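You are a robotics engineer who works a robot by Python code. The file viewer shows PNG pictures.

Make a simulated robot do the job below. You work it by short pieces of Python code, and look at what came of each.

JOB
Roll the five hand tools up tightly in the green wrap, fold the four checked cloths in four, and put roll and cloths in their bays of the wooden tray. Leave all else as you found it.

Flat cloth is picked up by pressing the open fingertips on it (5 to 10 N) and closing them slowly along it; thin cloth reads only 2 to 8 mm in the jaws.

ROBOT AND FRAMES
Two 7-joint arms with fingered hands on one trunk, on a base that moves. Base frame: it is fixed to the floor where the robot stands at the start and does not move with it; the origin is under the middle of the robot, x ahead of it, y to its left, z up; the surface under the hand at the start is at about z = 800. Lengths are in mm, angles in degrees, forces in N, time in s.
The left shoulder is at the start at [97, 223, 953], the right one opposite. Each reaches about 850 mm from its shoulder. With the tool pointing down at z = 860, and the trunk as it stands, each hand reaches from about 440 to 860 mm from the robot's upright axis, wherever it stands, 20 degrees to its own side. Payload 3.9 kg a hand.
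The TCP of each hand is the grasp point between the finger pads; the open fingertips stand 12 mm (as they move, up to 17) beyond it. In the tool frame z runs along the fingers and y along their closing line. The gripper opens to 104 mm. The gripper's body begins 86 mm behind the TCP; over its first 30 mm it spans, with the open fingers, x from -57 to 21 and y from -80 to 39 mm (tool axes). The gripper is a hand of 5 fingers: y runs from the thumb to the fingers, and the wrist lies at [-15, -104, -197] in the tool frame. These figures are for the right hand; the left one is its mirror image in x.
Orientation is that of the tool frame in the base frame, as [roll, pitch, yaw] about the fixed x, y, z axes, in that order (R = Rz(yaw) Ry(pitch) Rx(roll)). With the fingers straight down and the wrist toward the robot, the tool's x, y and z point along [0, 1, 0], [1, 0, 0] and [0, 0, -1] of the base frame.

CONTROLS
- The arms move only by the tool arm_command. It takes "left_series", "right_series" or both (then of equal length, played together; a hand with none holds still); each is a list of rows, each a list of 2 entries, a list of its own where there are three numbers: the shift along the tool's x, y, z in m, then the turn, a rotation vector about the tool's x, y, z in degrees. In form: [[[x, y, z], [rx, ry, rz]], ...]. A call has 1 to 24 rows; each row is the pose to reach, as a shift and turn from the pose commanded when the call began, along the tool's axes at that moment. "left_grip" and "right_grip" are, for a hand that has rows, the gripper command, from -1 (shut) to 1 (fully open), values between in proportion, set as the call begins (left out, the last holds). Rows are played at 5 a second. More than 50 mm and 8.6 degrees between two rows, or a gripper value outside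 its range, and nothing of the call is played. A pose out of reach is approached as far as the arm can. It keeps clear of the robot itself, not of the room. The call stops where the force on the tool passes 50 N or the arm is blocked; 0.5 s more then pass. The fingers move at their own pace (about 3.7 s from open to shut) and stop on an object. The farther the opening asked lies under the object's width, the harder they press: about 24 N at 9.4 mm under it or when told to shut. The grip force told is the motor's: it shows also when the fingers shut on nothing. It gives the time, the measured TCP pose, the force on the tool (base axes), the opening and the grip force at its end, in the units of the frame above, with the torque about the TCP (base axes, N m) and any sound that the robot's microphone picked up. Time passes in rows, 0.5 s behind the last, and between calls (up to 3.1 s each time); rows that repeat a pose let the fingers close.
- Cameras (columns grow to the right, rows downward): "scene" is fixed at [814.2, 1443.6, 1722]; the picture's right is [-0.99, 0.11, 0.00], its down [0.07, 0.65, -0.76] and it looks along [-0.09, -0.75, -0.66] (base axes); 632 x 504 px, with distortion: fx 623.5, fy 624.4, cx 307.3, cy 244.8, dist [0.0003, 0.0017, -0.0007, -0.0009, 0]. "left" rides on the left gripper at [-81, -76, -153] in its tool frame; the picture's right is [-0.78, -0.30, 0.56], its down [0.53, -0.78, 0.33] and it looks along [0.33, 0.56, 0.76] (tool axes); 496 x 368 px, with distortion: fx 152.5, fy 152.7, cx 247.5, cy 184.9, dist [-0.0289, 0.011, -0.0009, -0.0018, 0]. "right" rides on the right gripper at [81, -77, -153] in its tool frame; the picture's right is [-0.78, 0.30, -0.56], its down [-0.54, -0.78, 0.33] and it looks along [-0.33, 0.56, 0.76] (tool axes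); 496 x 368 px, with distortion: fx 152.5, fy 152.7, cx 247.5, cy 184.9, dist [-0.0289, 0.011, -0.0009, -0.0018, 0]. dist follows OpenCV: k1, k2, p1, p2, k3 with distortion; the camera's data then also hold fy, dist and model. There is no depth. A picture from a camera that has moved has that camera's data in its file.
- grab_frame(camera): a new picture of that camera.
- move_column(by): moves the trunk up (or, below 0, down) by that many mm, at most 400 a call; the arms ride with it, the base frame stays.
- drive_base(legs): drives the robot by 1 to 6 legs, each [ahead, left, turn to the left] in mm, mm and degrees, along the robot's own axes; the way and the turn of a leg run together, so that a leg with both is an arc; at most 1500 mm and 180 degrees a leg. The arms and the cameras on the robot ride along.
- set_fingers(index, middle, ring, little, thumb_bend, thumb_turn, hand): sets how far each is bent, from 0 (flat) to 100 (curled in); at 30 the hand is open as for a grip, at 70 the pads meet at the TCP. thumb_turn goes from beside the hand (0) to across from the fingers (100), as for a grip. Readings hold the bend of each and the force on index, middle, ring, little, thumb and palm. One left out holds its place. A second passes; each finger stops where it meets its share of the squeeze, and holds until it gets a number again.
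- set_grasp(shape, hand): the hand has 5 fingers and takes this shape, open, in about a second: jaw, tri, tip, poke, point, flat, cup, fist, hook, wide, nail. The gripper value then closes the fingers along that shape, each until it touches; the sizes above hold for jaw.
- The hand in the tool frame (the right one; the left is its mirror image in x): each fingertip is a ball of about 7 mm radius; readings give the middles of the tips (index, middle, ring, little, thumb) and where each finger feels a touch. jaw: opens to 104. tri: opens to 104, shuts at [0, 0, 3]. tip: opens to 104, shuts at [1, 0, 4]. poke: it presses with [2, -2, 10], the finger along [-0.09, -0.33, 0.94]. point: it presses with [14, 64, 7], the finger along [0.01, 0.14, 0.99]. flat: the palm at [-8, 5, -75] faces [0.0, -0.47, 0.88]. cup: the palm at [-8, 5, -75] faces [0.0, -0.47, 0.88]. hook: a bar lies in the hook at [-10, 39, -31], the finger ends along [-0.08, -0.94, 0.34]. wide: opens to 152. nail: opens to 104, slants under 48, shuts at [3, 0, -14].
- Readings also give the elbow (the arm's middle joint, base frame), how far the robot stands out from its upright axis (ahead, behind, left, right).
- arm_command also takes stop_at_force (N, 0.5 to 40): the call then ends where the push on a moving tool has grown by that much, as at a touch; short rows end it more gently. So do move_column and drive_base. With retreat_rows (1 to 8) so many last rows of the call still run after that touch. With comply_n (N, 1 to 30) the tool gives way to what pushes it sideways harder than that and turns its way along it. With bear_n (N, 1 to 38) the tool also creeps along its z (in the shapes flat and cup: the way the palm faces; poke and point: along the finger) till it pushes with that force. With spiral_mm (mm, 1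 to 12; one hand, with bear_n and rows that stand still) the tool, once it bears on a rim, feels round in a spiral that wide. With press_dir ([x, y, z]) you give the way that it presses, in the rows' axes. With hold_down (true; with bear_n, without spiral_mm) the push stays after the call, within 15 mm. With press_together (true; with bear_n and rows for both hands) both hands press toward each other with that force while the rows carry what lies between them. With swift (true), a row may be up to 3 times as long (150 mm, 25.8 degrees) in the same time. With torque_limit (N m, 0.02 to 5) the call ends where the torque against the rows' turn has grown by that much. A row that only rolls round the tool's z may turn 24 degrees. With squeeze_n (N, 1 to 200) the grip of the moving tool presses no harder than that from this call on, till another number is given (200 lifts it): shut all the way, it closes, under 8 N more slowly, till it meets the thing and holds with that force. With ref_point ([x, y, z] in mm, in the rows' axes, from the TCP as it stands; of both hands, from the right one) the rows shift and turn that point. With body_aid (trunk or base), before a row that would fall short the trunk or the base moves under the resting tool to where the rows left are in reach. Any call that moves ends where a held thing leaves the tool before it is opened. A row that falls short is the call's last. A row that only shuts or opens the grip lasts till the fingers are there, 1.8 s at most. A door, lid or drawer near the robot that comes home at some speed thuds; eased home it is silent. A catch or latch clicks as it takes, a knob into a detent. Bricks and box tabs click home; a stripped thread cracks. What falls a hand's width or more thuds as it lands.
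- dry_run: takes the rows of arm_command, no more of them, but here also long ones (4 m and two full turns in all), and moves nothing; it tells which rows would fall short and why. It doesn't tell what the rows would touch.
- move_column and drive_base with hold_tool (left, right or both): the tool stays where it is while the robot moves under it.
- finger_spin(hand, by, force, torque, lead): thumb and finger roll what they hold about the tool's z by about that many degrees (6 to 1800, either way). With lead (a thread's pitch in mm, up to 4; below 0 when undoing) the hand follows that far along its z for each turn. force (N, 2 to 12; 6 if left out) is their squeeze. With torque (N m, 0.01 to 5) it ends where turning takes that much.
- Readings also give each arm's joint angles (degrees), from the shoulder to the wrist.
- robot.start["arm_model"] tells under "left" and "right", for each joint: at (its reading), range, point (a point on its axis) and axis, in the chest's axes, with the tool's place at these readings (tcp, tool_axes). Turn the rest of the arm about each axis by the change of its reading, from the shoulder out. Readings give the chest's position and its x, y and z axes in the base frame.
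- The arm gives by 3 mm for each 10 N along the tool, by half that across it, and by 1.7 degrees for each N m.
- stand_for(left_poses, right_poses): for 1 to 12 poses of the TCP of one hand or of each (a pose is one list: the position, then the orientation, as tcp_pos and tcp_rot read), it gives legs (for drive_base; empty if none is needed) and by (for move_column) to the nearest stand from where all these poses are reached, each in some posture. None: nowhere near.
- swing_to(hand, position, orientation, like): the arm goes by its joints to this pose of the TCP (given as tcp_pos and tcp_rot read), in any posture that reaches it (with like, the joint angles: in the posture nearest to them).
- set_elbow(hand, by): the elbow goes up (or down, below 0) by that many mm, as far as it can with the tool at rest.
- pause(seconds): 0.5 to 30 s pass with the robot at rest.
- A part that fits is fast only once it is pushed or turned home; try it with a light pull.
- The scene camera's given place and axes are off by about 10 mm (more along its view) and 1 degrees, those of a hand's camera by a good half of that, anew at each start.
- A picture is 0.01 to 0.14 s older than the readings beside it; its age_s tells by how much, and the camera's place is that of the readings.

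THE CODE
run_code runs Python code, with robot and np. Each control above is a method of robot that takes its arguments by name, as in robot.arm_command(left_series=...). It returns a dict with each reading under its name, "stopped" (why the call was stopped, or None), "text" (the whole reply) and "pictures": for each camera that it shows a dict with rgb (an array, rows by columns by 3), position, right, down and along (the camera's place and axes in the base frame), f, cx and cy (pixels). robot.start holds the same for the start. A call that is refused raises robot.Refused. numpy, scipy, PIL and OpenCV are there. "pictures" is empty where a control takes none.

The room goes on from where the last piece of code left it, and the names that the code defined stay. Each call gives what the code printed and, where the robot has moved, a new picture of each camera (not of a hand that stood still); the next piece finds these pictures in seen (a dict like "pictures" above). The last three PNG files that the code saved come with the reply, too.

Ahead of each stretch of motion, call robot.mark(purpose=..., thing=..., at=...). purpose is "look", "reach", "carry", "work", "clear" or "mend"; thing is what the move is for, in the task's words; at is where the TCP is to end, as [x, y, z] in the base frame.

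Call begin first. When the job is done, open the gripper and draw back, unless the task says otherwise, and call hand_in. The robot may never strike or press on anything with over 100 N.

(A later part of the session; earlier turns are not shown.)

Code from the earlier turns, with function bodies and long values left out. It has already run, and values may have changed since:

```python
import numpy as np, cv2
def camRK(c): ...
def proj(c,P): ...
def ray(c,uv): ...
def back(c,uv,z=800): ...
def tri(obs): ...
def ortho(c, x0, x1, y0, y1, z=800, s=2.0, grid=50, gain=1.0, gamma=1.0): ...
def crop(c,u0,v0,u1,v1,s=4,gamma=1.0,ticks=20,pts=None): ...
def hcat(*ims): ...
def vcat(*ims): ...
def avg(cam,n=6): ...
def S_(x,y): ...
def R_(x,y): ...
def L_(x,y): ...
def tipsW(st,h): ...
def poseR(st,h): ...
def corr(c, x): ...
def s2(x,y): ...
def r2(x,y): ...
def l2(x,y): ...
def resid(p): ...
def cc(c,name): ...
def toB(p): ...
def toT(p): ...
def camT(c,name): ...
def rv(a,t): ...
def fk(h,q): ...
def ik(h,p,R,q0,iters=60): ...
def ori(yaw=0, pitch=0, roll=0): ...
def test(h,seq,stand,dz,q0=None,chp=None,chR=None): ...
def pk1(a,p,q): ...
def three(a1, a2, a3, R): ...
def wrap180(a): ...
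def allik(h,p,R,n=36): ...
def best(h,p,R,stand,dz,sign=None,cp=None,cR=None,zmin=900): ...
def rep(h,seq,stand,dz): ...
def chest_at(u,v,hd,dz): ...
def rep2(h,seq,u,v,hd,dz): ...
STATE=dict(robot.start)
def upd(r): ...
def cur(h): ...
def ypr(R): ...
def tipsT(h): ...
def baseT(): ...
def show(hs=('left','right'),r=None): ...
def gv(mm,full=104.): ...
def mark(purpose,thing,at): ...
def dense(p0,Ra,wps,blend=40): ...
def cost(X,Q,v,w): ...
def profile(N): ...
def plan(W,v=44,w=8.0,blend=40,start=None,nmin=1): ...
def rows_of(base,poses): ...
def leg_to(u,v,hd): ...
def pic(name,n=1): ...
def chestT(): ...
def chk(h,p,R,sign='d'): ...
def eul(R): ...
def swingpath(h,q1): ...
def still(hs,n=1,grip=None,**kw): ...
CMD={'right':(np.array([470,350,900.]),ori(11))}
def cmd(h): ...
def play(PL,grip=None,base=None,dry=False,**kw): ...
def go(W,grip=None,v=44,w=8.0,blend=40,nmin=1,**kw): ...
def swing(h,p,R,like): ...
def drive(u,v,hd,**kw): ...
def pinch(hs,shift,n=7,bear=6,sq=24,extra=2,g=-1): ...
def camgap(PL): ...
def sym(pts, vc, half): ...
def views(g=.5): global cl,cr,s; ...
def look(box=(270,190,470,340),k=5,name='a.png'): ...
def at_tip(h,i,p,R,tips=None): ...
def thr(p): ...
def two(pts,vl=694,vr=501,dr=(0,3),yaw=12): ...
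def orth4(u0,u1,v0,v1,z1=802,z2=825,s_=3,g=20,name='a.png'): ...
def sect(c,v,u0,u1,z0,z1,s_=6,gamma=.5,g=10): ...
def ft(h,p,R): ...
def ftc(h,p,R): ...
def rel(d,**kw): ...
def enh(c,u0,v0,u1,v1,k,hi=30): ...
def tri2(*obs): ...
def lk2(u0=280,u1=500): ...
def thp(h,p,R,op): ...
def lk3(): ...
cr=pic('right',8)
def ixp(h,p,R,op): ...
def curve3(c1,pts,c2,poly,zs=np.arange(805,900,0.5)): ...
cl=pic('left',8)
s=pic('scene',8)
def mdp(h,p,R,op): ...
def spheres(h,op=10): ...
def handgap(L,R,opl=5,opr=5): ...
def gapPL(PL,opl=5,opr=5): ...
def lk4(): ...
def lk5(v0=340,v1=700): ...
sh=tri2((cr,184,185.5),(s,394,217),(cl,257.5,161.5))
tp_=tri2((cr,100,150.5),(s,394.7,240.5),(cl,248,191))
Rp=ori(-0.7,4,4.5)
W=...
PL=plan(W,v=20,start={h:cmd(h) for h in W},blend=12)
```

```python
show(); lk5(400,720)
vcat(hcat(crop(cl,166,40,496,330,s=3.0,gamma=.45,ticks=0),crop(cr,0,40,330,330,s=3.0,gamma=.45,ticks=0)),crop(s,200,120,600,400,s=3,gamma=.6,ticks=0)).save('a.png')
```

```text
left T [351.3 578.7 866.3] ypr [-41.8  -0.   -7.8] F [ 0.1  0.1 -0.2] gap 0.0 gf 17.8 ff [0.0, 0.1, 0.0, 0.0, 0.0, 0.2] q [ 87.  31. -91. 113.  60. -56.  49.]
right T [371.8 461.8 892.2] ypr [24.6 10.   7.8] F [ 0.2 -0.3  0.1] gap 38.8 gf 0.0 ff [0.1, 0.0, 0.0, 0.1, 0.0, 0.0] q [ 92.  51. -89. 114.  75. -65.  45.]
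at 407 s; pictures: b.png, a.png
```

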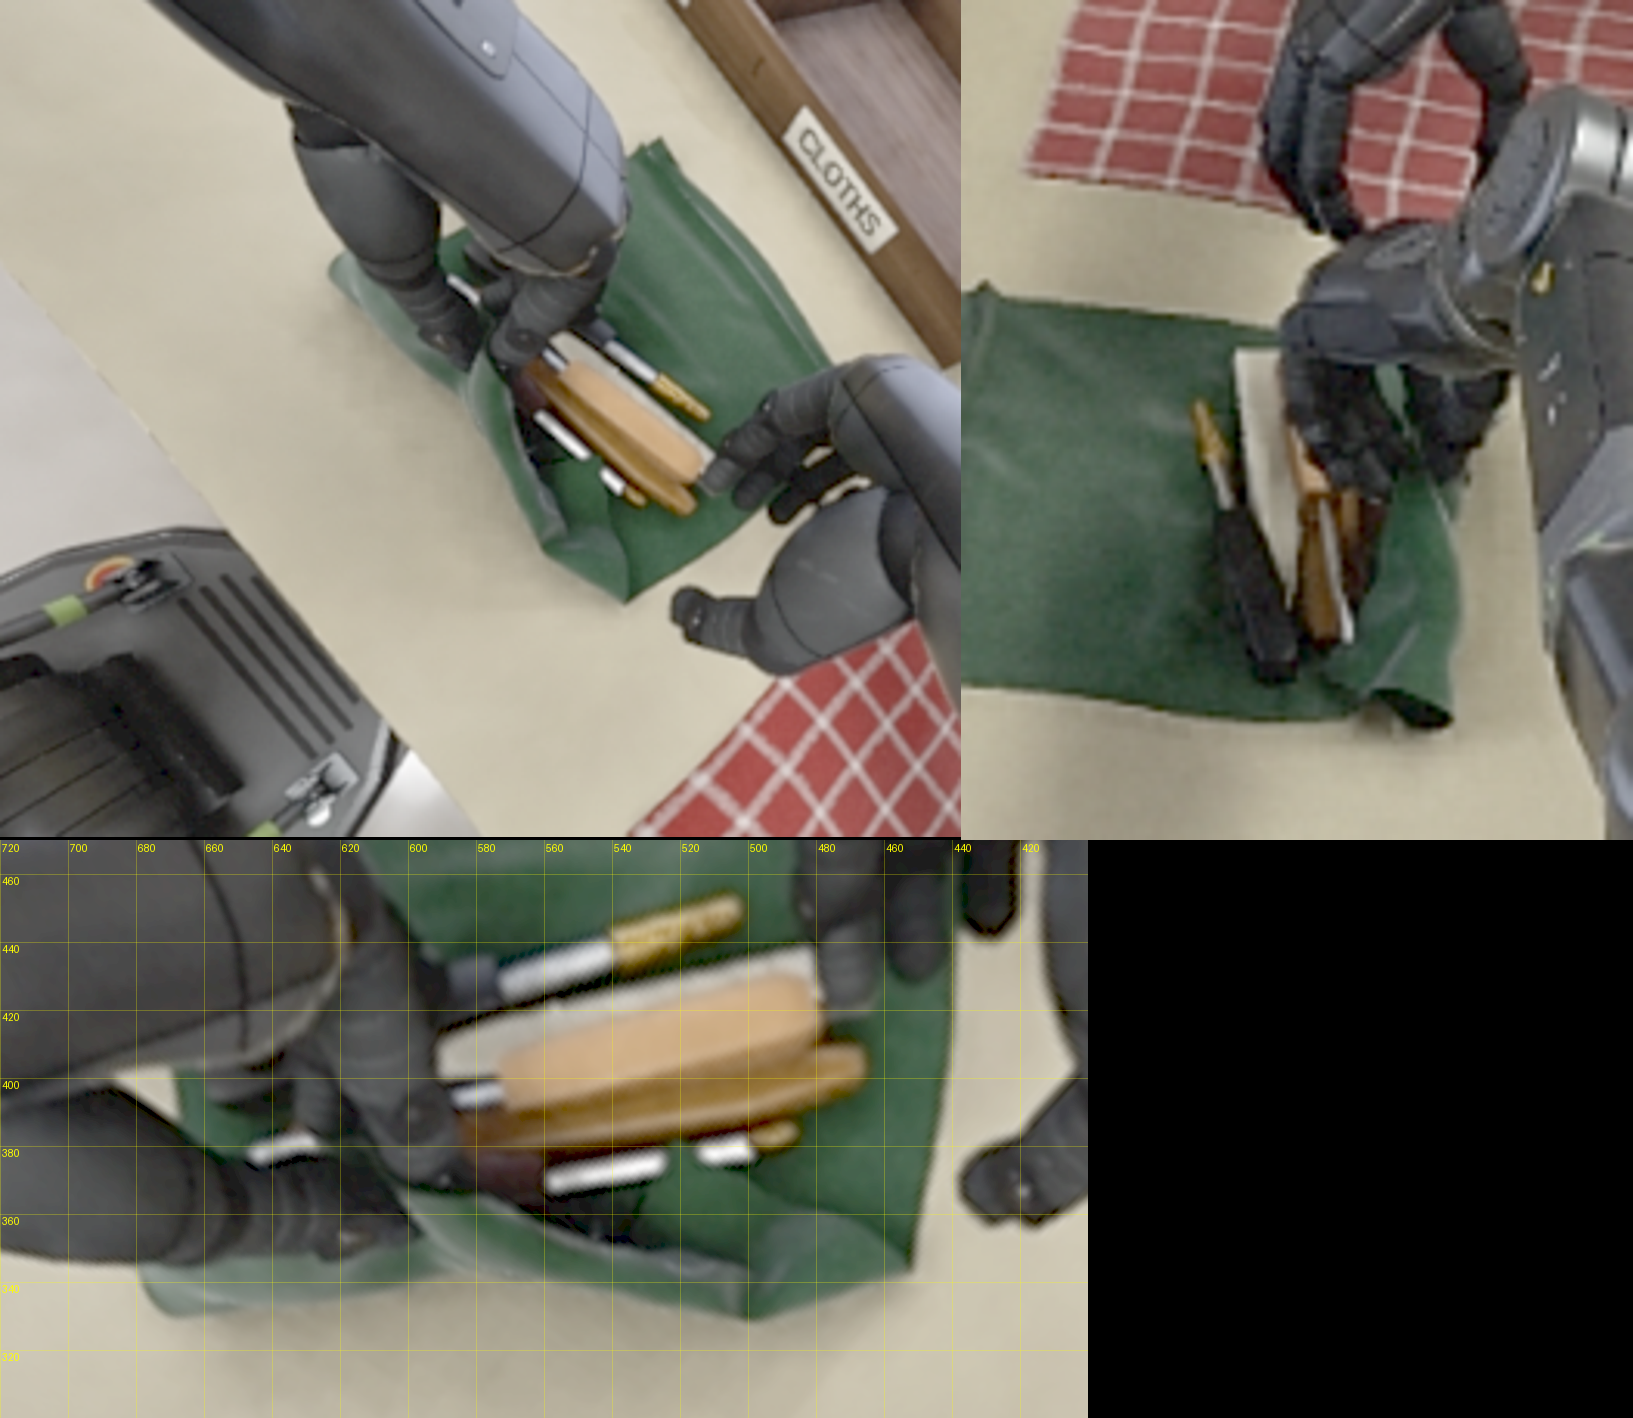

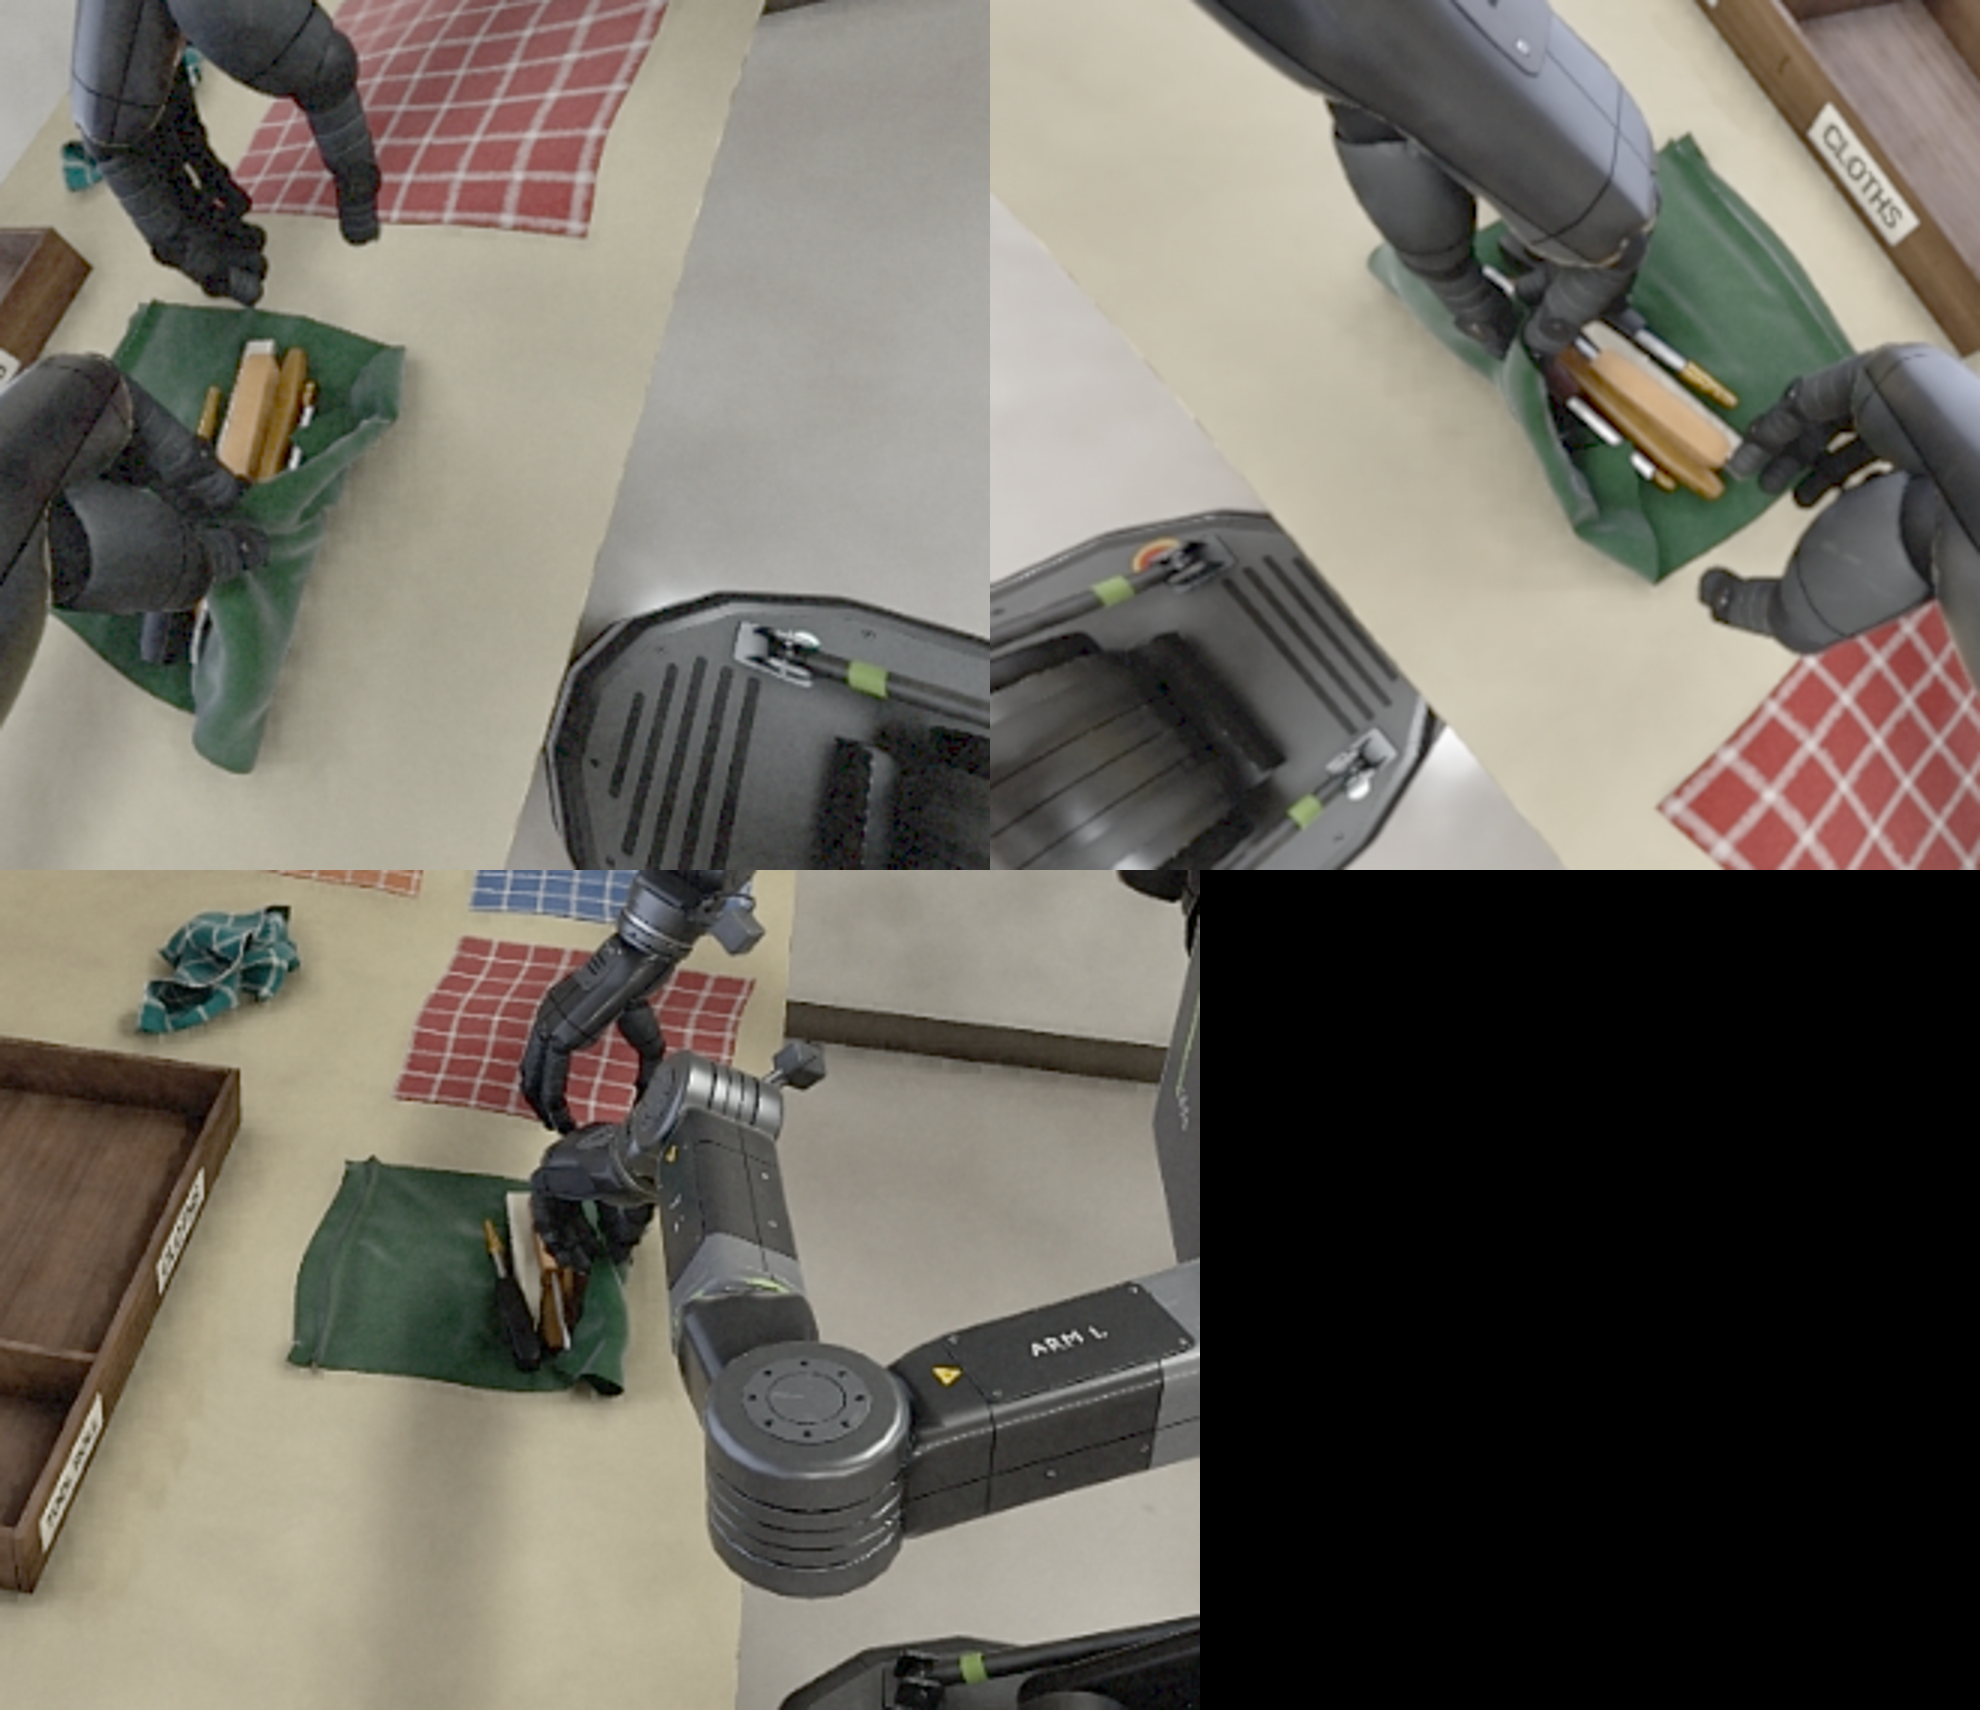

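```python
cl=pic('left',8); cr=pic('right',8)
hcat(crop(cl,230,135,320,235,s=10,gamma=.42,ticks=10),crop(cr,155,140,245,245,s=10,gamma=.42,ticks=10)).save('a.png')
print(tipsT('left')); print(tipsT('right'))
print(cl['position'],cr['position'])
```

```text
[[350.8 570.2 862.9]
 [359.1 586.5 861.8]
 [370.1 599.3 861.3]
 [382.3 610.3 871.9]
 [345.6 582.7 862. ]]
[[392.7 478.5 884.2]
 [399.8 462.5 882.5]
 [407.2 447.1 883.2]
 [417.2 434.3 894.6]
 [345.8 450.1 893.6]]
[ 257.2  582.  1026.1] [ 305.4  496.6 1063.8]
at 407 s; pictures: a.png
```

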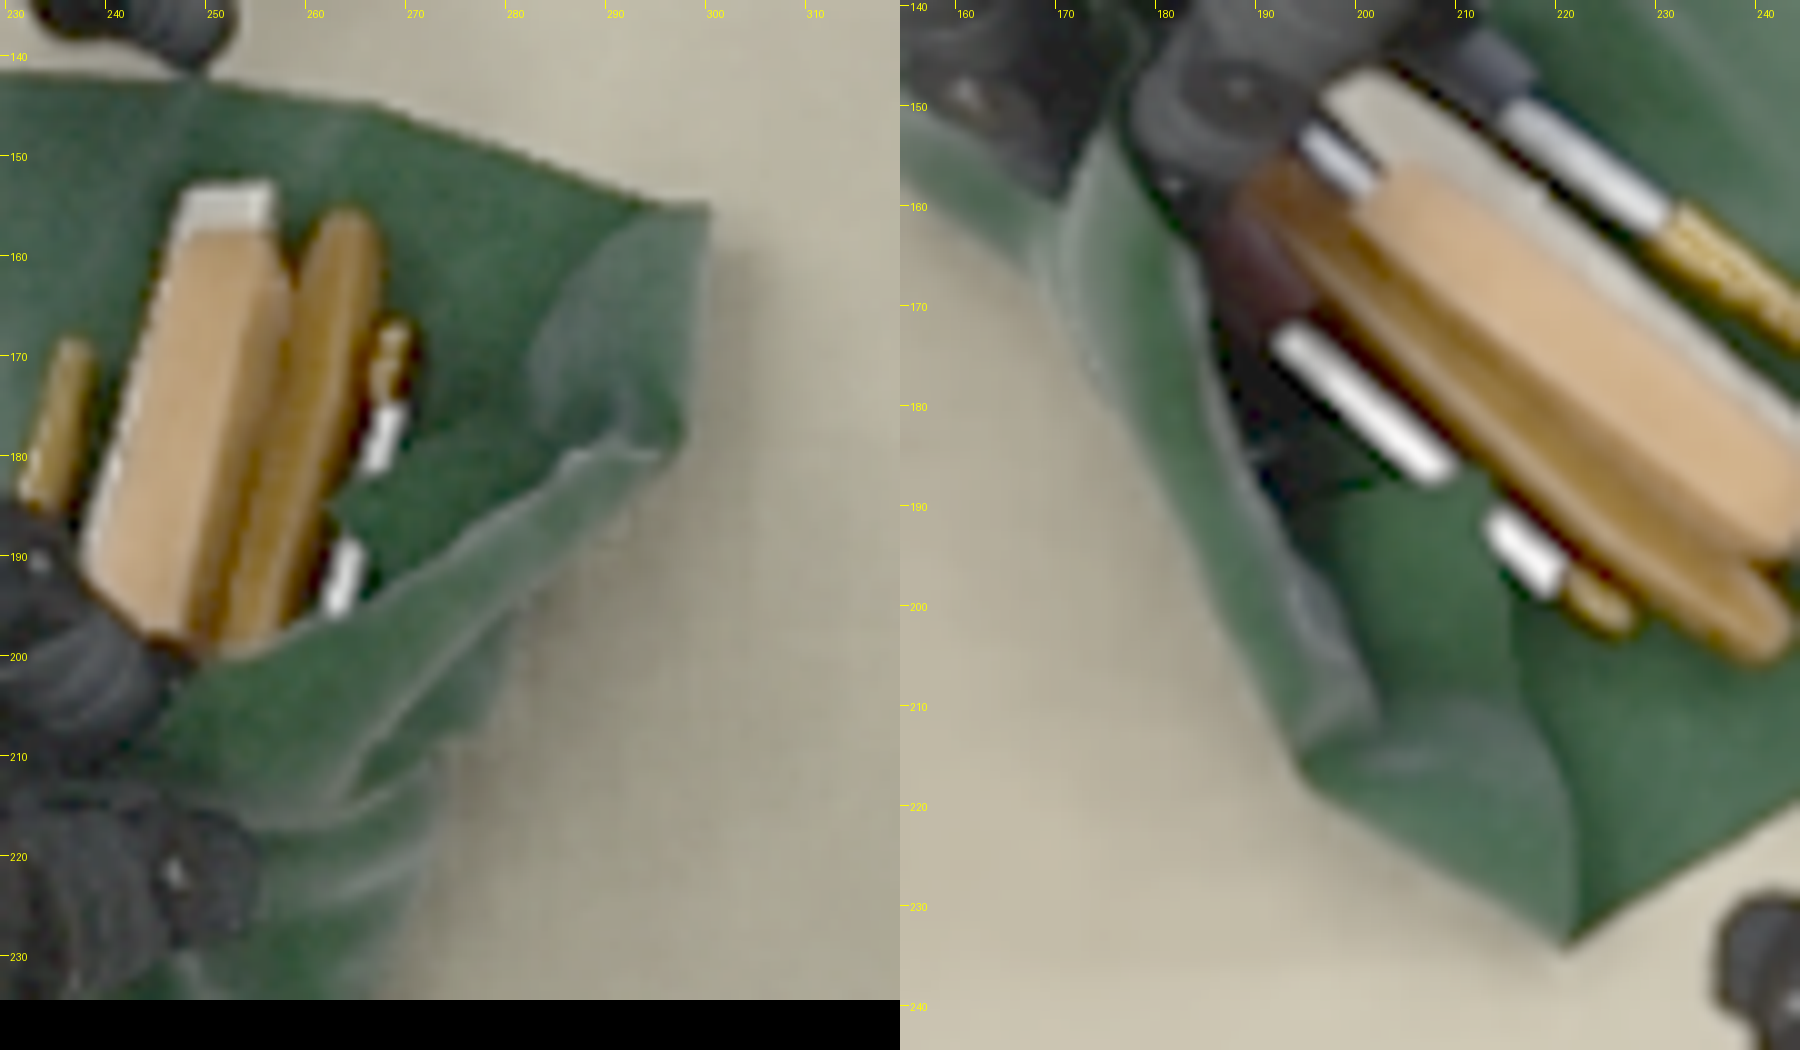

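```python
for nm,a,b in [('foldcorner',(300.5,155),(221,234.5)),('tip',(262,185.5),(212.5,186.5)),('rear peak',(298,179),(194,216)),('notch',(285,180),(202,211)),('side edge',(282.5,173),(216,209)),('cuff mid',(270,194),(189,187)),('cuff2',(262,197),(185,172))]:
    print(nm,tri2((cl,*a),(cr,*b)))
```

```text
foldcorner (array([342.7, 451.1, 809.6]), [1.0, 1.0])
tip (array([379.5, 521.5, 816.1]), [0.3, 0.3])
rear peak (array([326.1, 500.4, 826.5]), [1.7, 1.7])
notch (array([344. , 501.3, 817.3]), [2.2, 2.2])
side edge (array([362.1, 487.6, 804.7]), [1.9, 1.9])
cuff mid (array([344.9, 537.4, 845.2]), [0.7, 0.7])
cuff2 (array([346.2, 550.5, 865.2]), [2.5, 2.5])
at 407 s; pictures: none, as the robot has not moved
```

```python
Rr=ori(22,4,8)
pr=np.array([336,497,820.])
print(handgap(cmd('left'),(pr,Rr),0,39))
PL=plan({'right':[((342,490,860),ori(23,6,8)),(pr,Rr)]},start={'right':cmd('right')},v=30)
print(len(PL['right']),gapPL(PL,0,39)); 
try: print(camgap({'left':[cmd('left')]*len(PL['right']),'right':PL['right']}))
except Exception as e: print(e)
print(play(PL,dry=True))
for L,R in [(((385,582,897),ori(-30,0,-8)),((380,492,878),ori(22,4,8))),(((440,582,845),ori(-25,10,-8)),((430,488,845),ori(22,10,8)))]:
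    print(handgap((np.array(L[0],float),L[1]),(np.array(R[0],float),R[1]),0,0), chk('left',np.array(L[0],float),L[1]), chk('right',np.array(R[0],float),R[1]))
```

```text
(np.float64(25.6), 2, 4)
5 (np.float64(21.3), 34, 34)
64.30870456223788
dry 5 every row is in reach
right fingertips at the last pose, as now bent (base frame): [[499.0, 377.0, 815.0], [500.0, 360.0, 812.0], [501.0, 343.0, 814.0], [505.0, 328.0, 825.0], [445.0, 368.0, 819.0]]
{'stopped': None, 'text': 'every row is in reach\nright fingertips at the last pose, as now bent (base frame): [[499.0, 377.0, 815.0], [500.0, 360.0, 812.0], [501.0, 343.0, 814.0], [505.0, 328.0, 825.0], [445.0, 368.0, 819.0]]', 'every row is in reach': '', 'right fingertips at the last pose, as now bent (base frame)': [[499.0, 377.0, 815.0], [500.0, 360.0, 812.0], [501.0, 343.0, 814.0], [505.0, 328.0, 825.0], [445.0, 368.0, 819.0]], 'pictures': {}}
(np.float64(6.1), 34, 34) (34, array([ 74.,  27., -70., 109.,  53., -74.,  50.]), array([ 231.,  952., 1016.])) (28, array([ 109.,   45., -114.,  116.,   67.,  -47.,   63.]), array([ 188.,  156., 1166.]))
(np.float64(-19.7), 34, 34) (43, array([ 87.,  21., -90.,  87.,  68., -62.,  49.]), array([ 258.,  919., 1074.])) (45, array([ 91.,  40., -95.,  99.,  73., -57.,  44.]), array([ 209.,  177., 1093.]))
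at 407 s; pictures: scene
```

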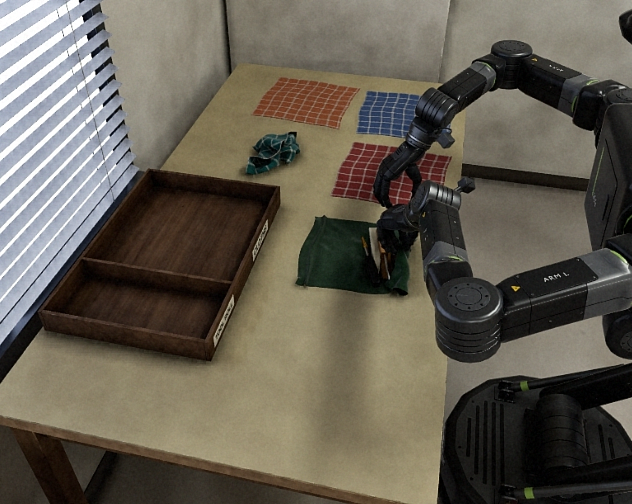

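```python
Rr=ori(26,4,10)
pr=np.array([336,496,820.])
for L,R in [(((385,582,897),ori(-42,0,-10)),((380,490,878),ori(30,4,12))),(((440,582,845),ori(-42,8,-10)),((430,486,845),ori(32,10,12)))]:
    print(handgap((np.array(L[0],float),L[1]),(np.array(R[0],float),R[1]),0,0))
PL=plan({'right':[((342,488,860),ori(26,6,10)),(pr,Rr)]},start={'right':cmd('right')},v=30)
print(gapPL(PL,0,39))
mark('reach','green wrap (flap edge)',pr)
play(PL)
views()
vcat(hcat(crop(cl,200,110,340,250,s=6.5,gamma=.42,ticks=0),crop(cr,150,110,290,250,s=6.5,gamma=.42,ticks=0))).save('a.png')
print(tipsT('right'))
```

```text
(np.float64(35.8), 2, 3)
(np.float64(29.5), 2, 2)
(np.float64(26.0), 2, 3)
right T [335.5 495.6 820.5] ypr [25.6  3.9  9.8] F [-0.1 -0.8  1.9] gap 38.8 gf 0.1 ff [0.0, 1.0, 0.9, 0.0, 0.0, 0.0] q [ 81.  51. -93. 122.  53. -55.  58.]
[[356.6 513.1 815.5]
 [364.2 497.4 813.2]
 [371.7 482.1 813.3]
 [381.  468.4 824.5]
 [309.6 483.6 818.9]]
at 409 s; pictures: scene, right, a.png
```

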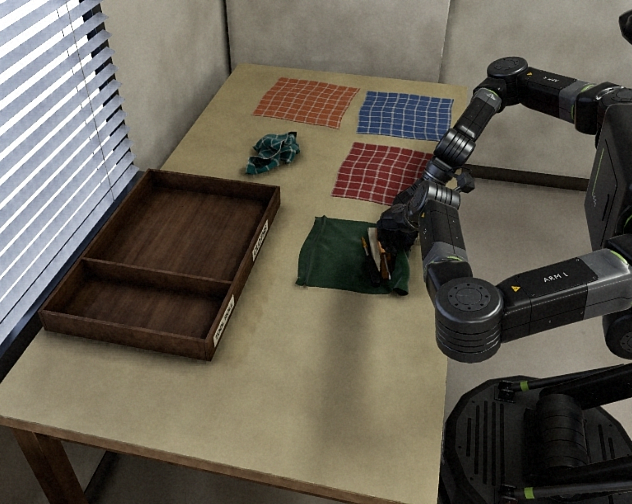

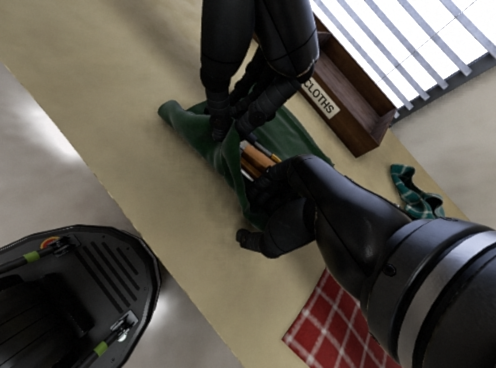

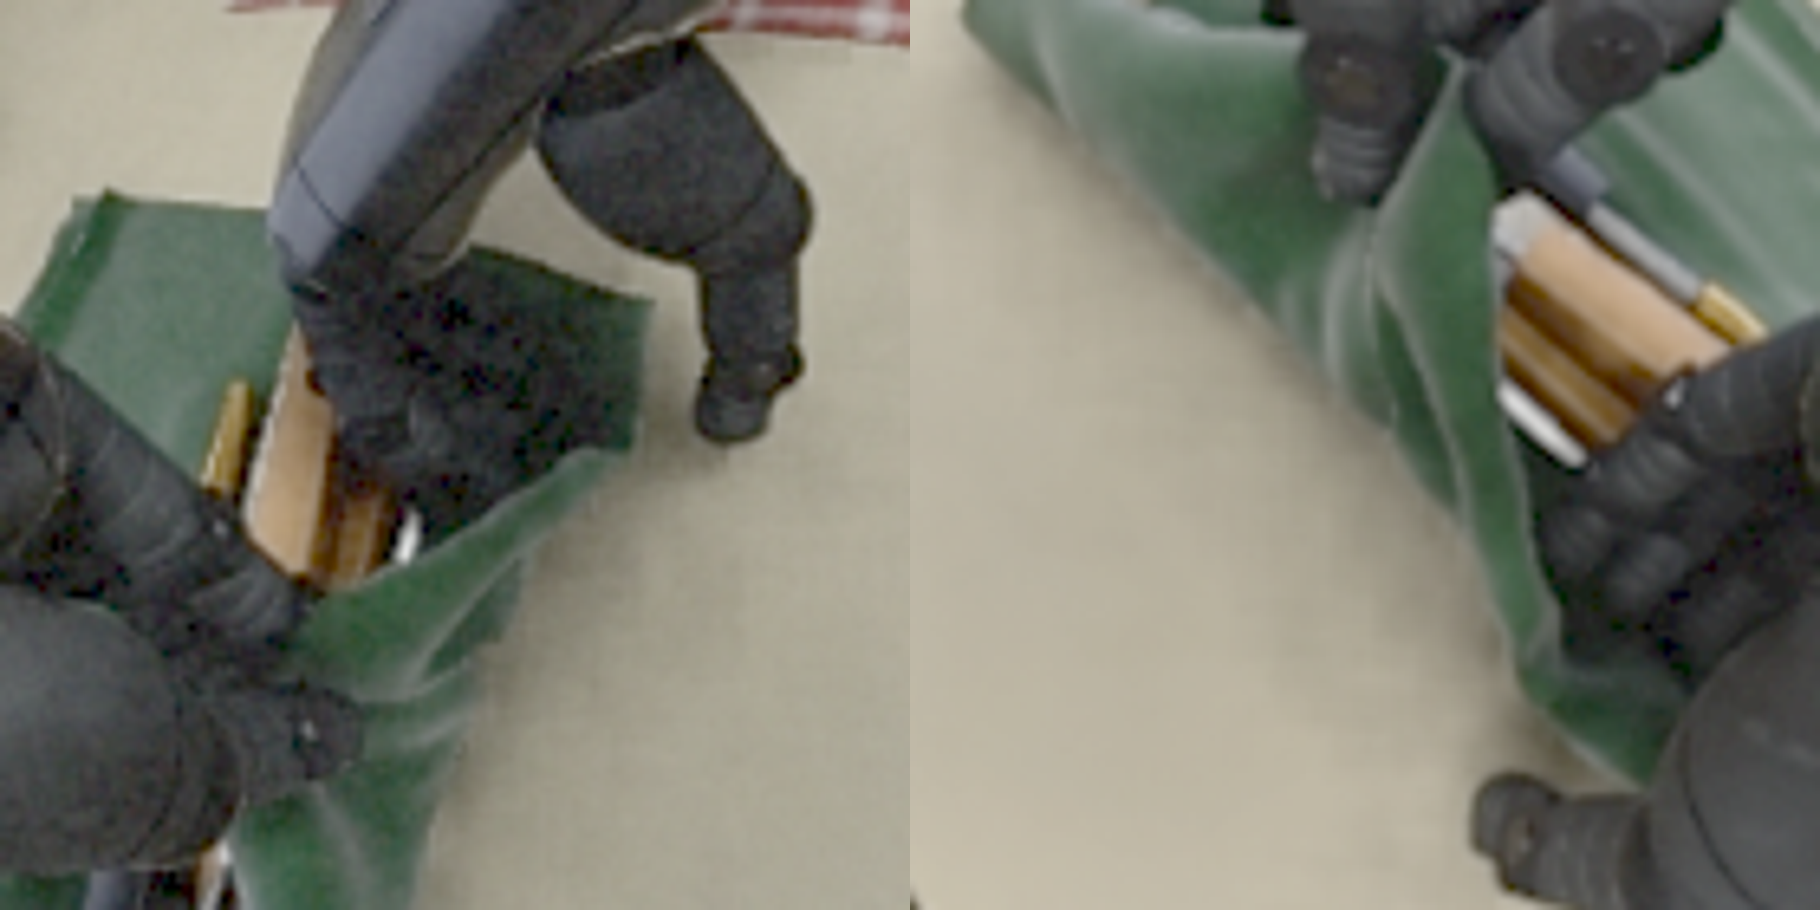

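```python
p,R=cmd('right')
play({'right':[(p+np.array([0,0,1.0]),R)]*6},grip={'right':-1},squeeze_n=18)
print(STATE['right_fingertips'])
views()
vcat(hcat(crop(cl,200,110,340,250,s=6.5,gamma=.42,ticks=0),crop(cr,150,110,290,250,s=6.5,gamma=.42,ticks=0))).save('a.png')
```

```text
right T [335.7 495.5 820.5] ypr [25.6  4.   9.8] F [ 0.2 -0.2  0.2] gap 0.0 gf 0.1 ff [0.1, 0.0, 0.0, 0.0, 0.0, 0.0] q [ 81.  51. -93. 122.  54. -55.  58.]
[[5.9, 4.9, 5.1], [-11.4, 5.9, 4.5], [-27.2, 7.6, 0.4], [-43.8, 7.2, -11.6], [0.3, -9.4, 4.0]]
at 411 s; pictures: scene, right, a.png
```

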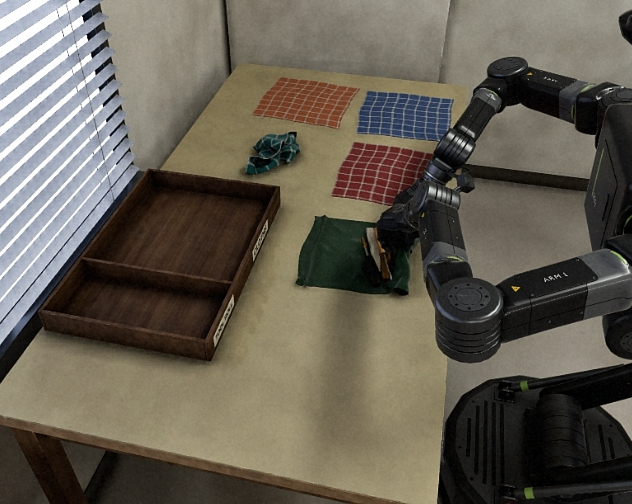

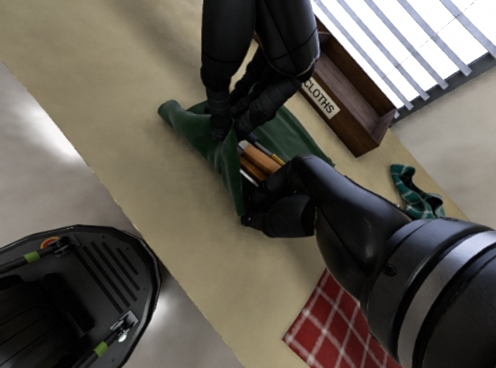

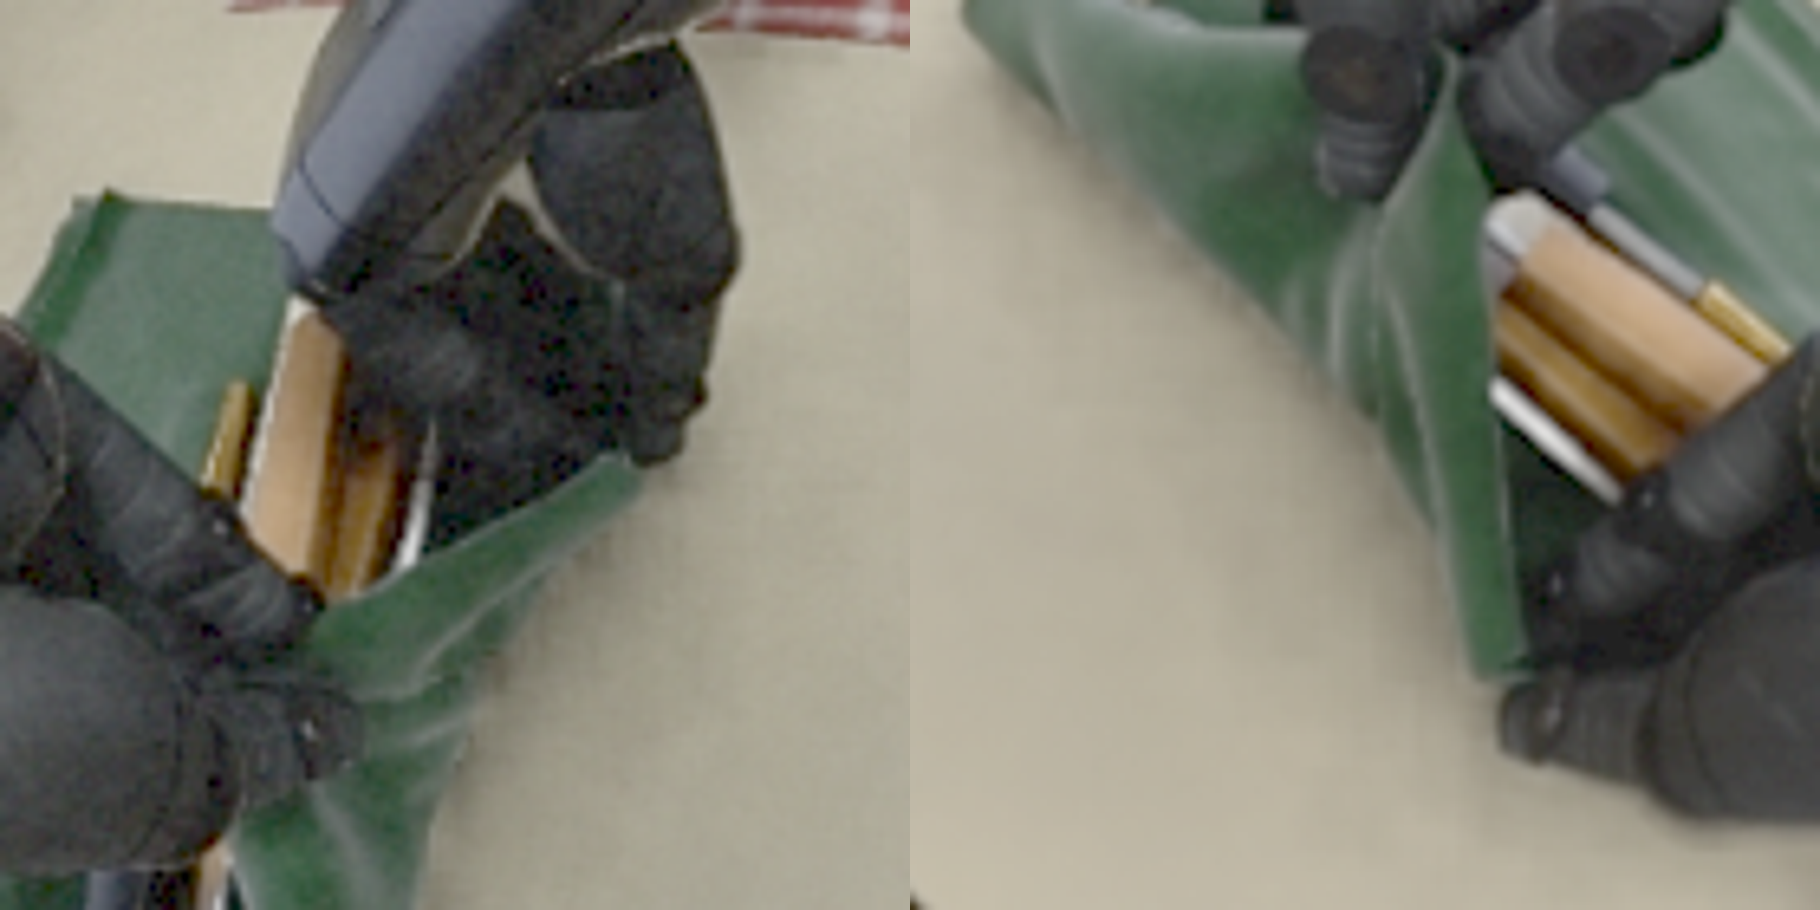

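```python
mark('work','green wrap (inner flap over the tools)',(352,488,850))
p,R=cmd('right')
play({'right':[(p,R)]*2},grip={'right':-1},squeeze_n=18)
print(STATE['right_fingertips'])
if STATE['right_grip_force']>8:
    PL=plan({'right':[((352,488,850),ori(29,4,11))]},start={'right':cmd('right')},v=25)
    print(gapPL(PL,0,0)); play(PL); print(STATE['right_fingertips'])
views()
vcat(hcat(crop(cl,200,110,340,250,s=6.5,gamma=.42,ticks=0),crop(cr,150,110,290,250,s=6.5,gamma=.42,ticks=0))).save('a.png')
```

```text
right T [335.8 495.6 820.5] ypr [25.6  4.   9.8] F [0.4 0.1 0.4] gap 0.0 gf 18.2 ff [0.0, 0.0, 0.0, 0.0, 0.0, 0.0] q [ 81.  51. -93. 122.  54. -55.  58.]
[[10.0, 3.6, 3.8], [-11.3, 4.0, 5.2], [-26.8, -0.7, 1.0], [-42.8, 2.2, -11.8], [0.5, -5.9, 3.8]]
(np.float64(29.2), 2, 3)
right T [351.8 488.  849.1] ypr [28.8  3.9 10.9] F [ 0.1 -0.2 -0.4] gap 0.0 gf 18.3 ff [0.0, 0.0, 0.1, 0.0, 0.0, 0.1] q [ 85.  52. -91. 119.  64. -54.  48.]
[[10.0, 3.6, 3.8], [-11.3, 4.0, 5.2], [-26.8, -0.7, 1.0], [-42.8, 2.2, -11.8], [-1.0, -5.9, 3.6]]
at 413 s; pictures: scene, right, a.png
```

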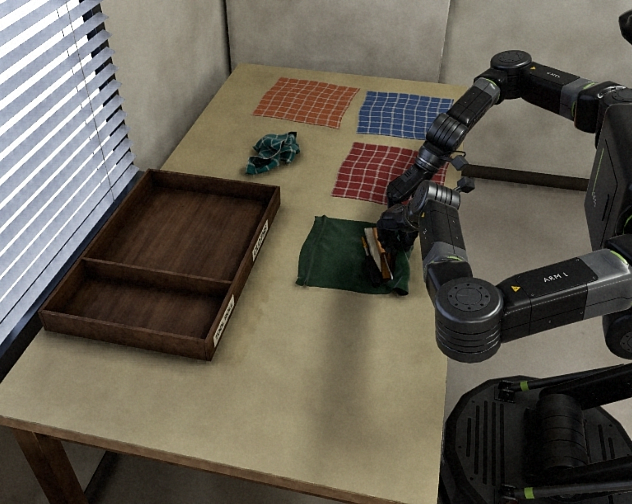

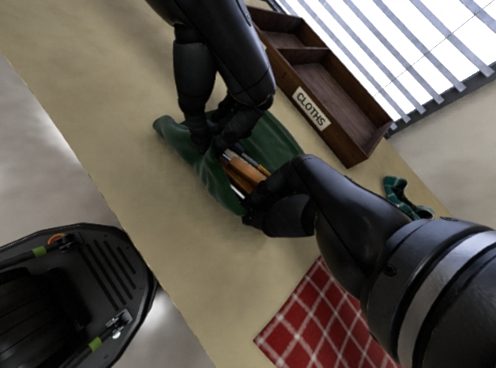

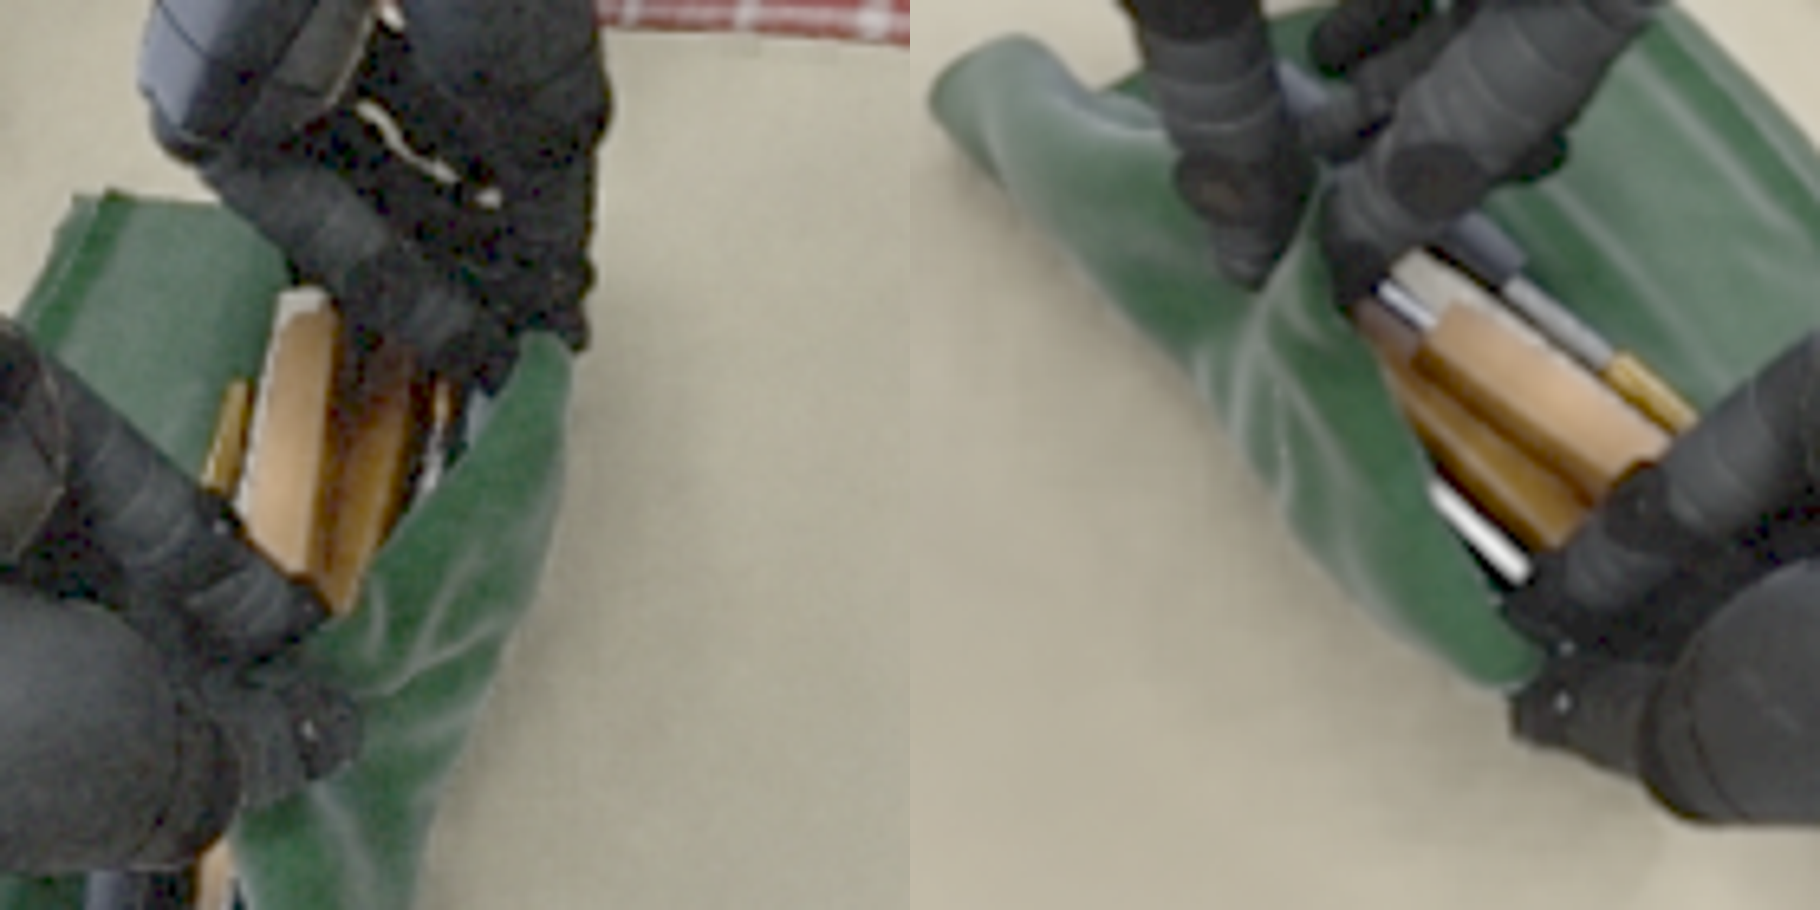

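```python
mark('work','green wrap (inner flap over the tools)',(405,583,897))
W={'left':[((372,581,890),ori(-42,0,-10)),((400,584,898),ori(-42,2,-10))],'right':[((380,489,874),ori(30,4,12)),((410,492,882),ori(31,6,12))]}
PL=plan(W,v=16,start={h:cmd(h) for h in W}); print(len(PL['left']),gapPL(PL,0,0)); play(PL)
views()
vcat(hcat(crop(cl,200,110,360,290,s=5.5,gamma=.42,ticks=0),crop(cr,130,110,290,290,s=5.5,gamma=.42,ticks=0)),crop(s,285,195,430,310,s=7,gamma=.45,ticks=0)).save('a.png')
```

```text
6 (np.float64(34.4), 2, 3)
left T [399.1 584.6 895.6] ypr [-41.9   2.  -10.2] F [-0.  -0.5  0. ] gap 0.0 gf 18.1 ff [0.0, 0.0, 0.0, 0.0, 0.1, 0.1] q [ 91.  30. -89. 101.  75. -55.  37.]
right T [409.7 492.  881.8] ypr [30.5  6.  12.1] F [0.  0.3 0. ] gap 0.0 gf 17.2 ff [0.0, 0.0, 0.1, 0.0, 0.1, 0.0] q [ 90.  46. -89. 105.  79. -56.  35.]
at 415 s; pictures: scene, right, left, a.png
```

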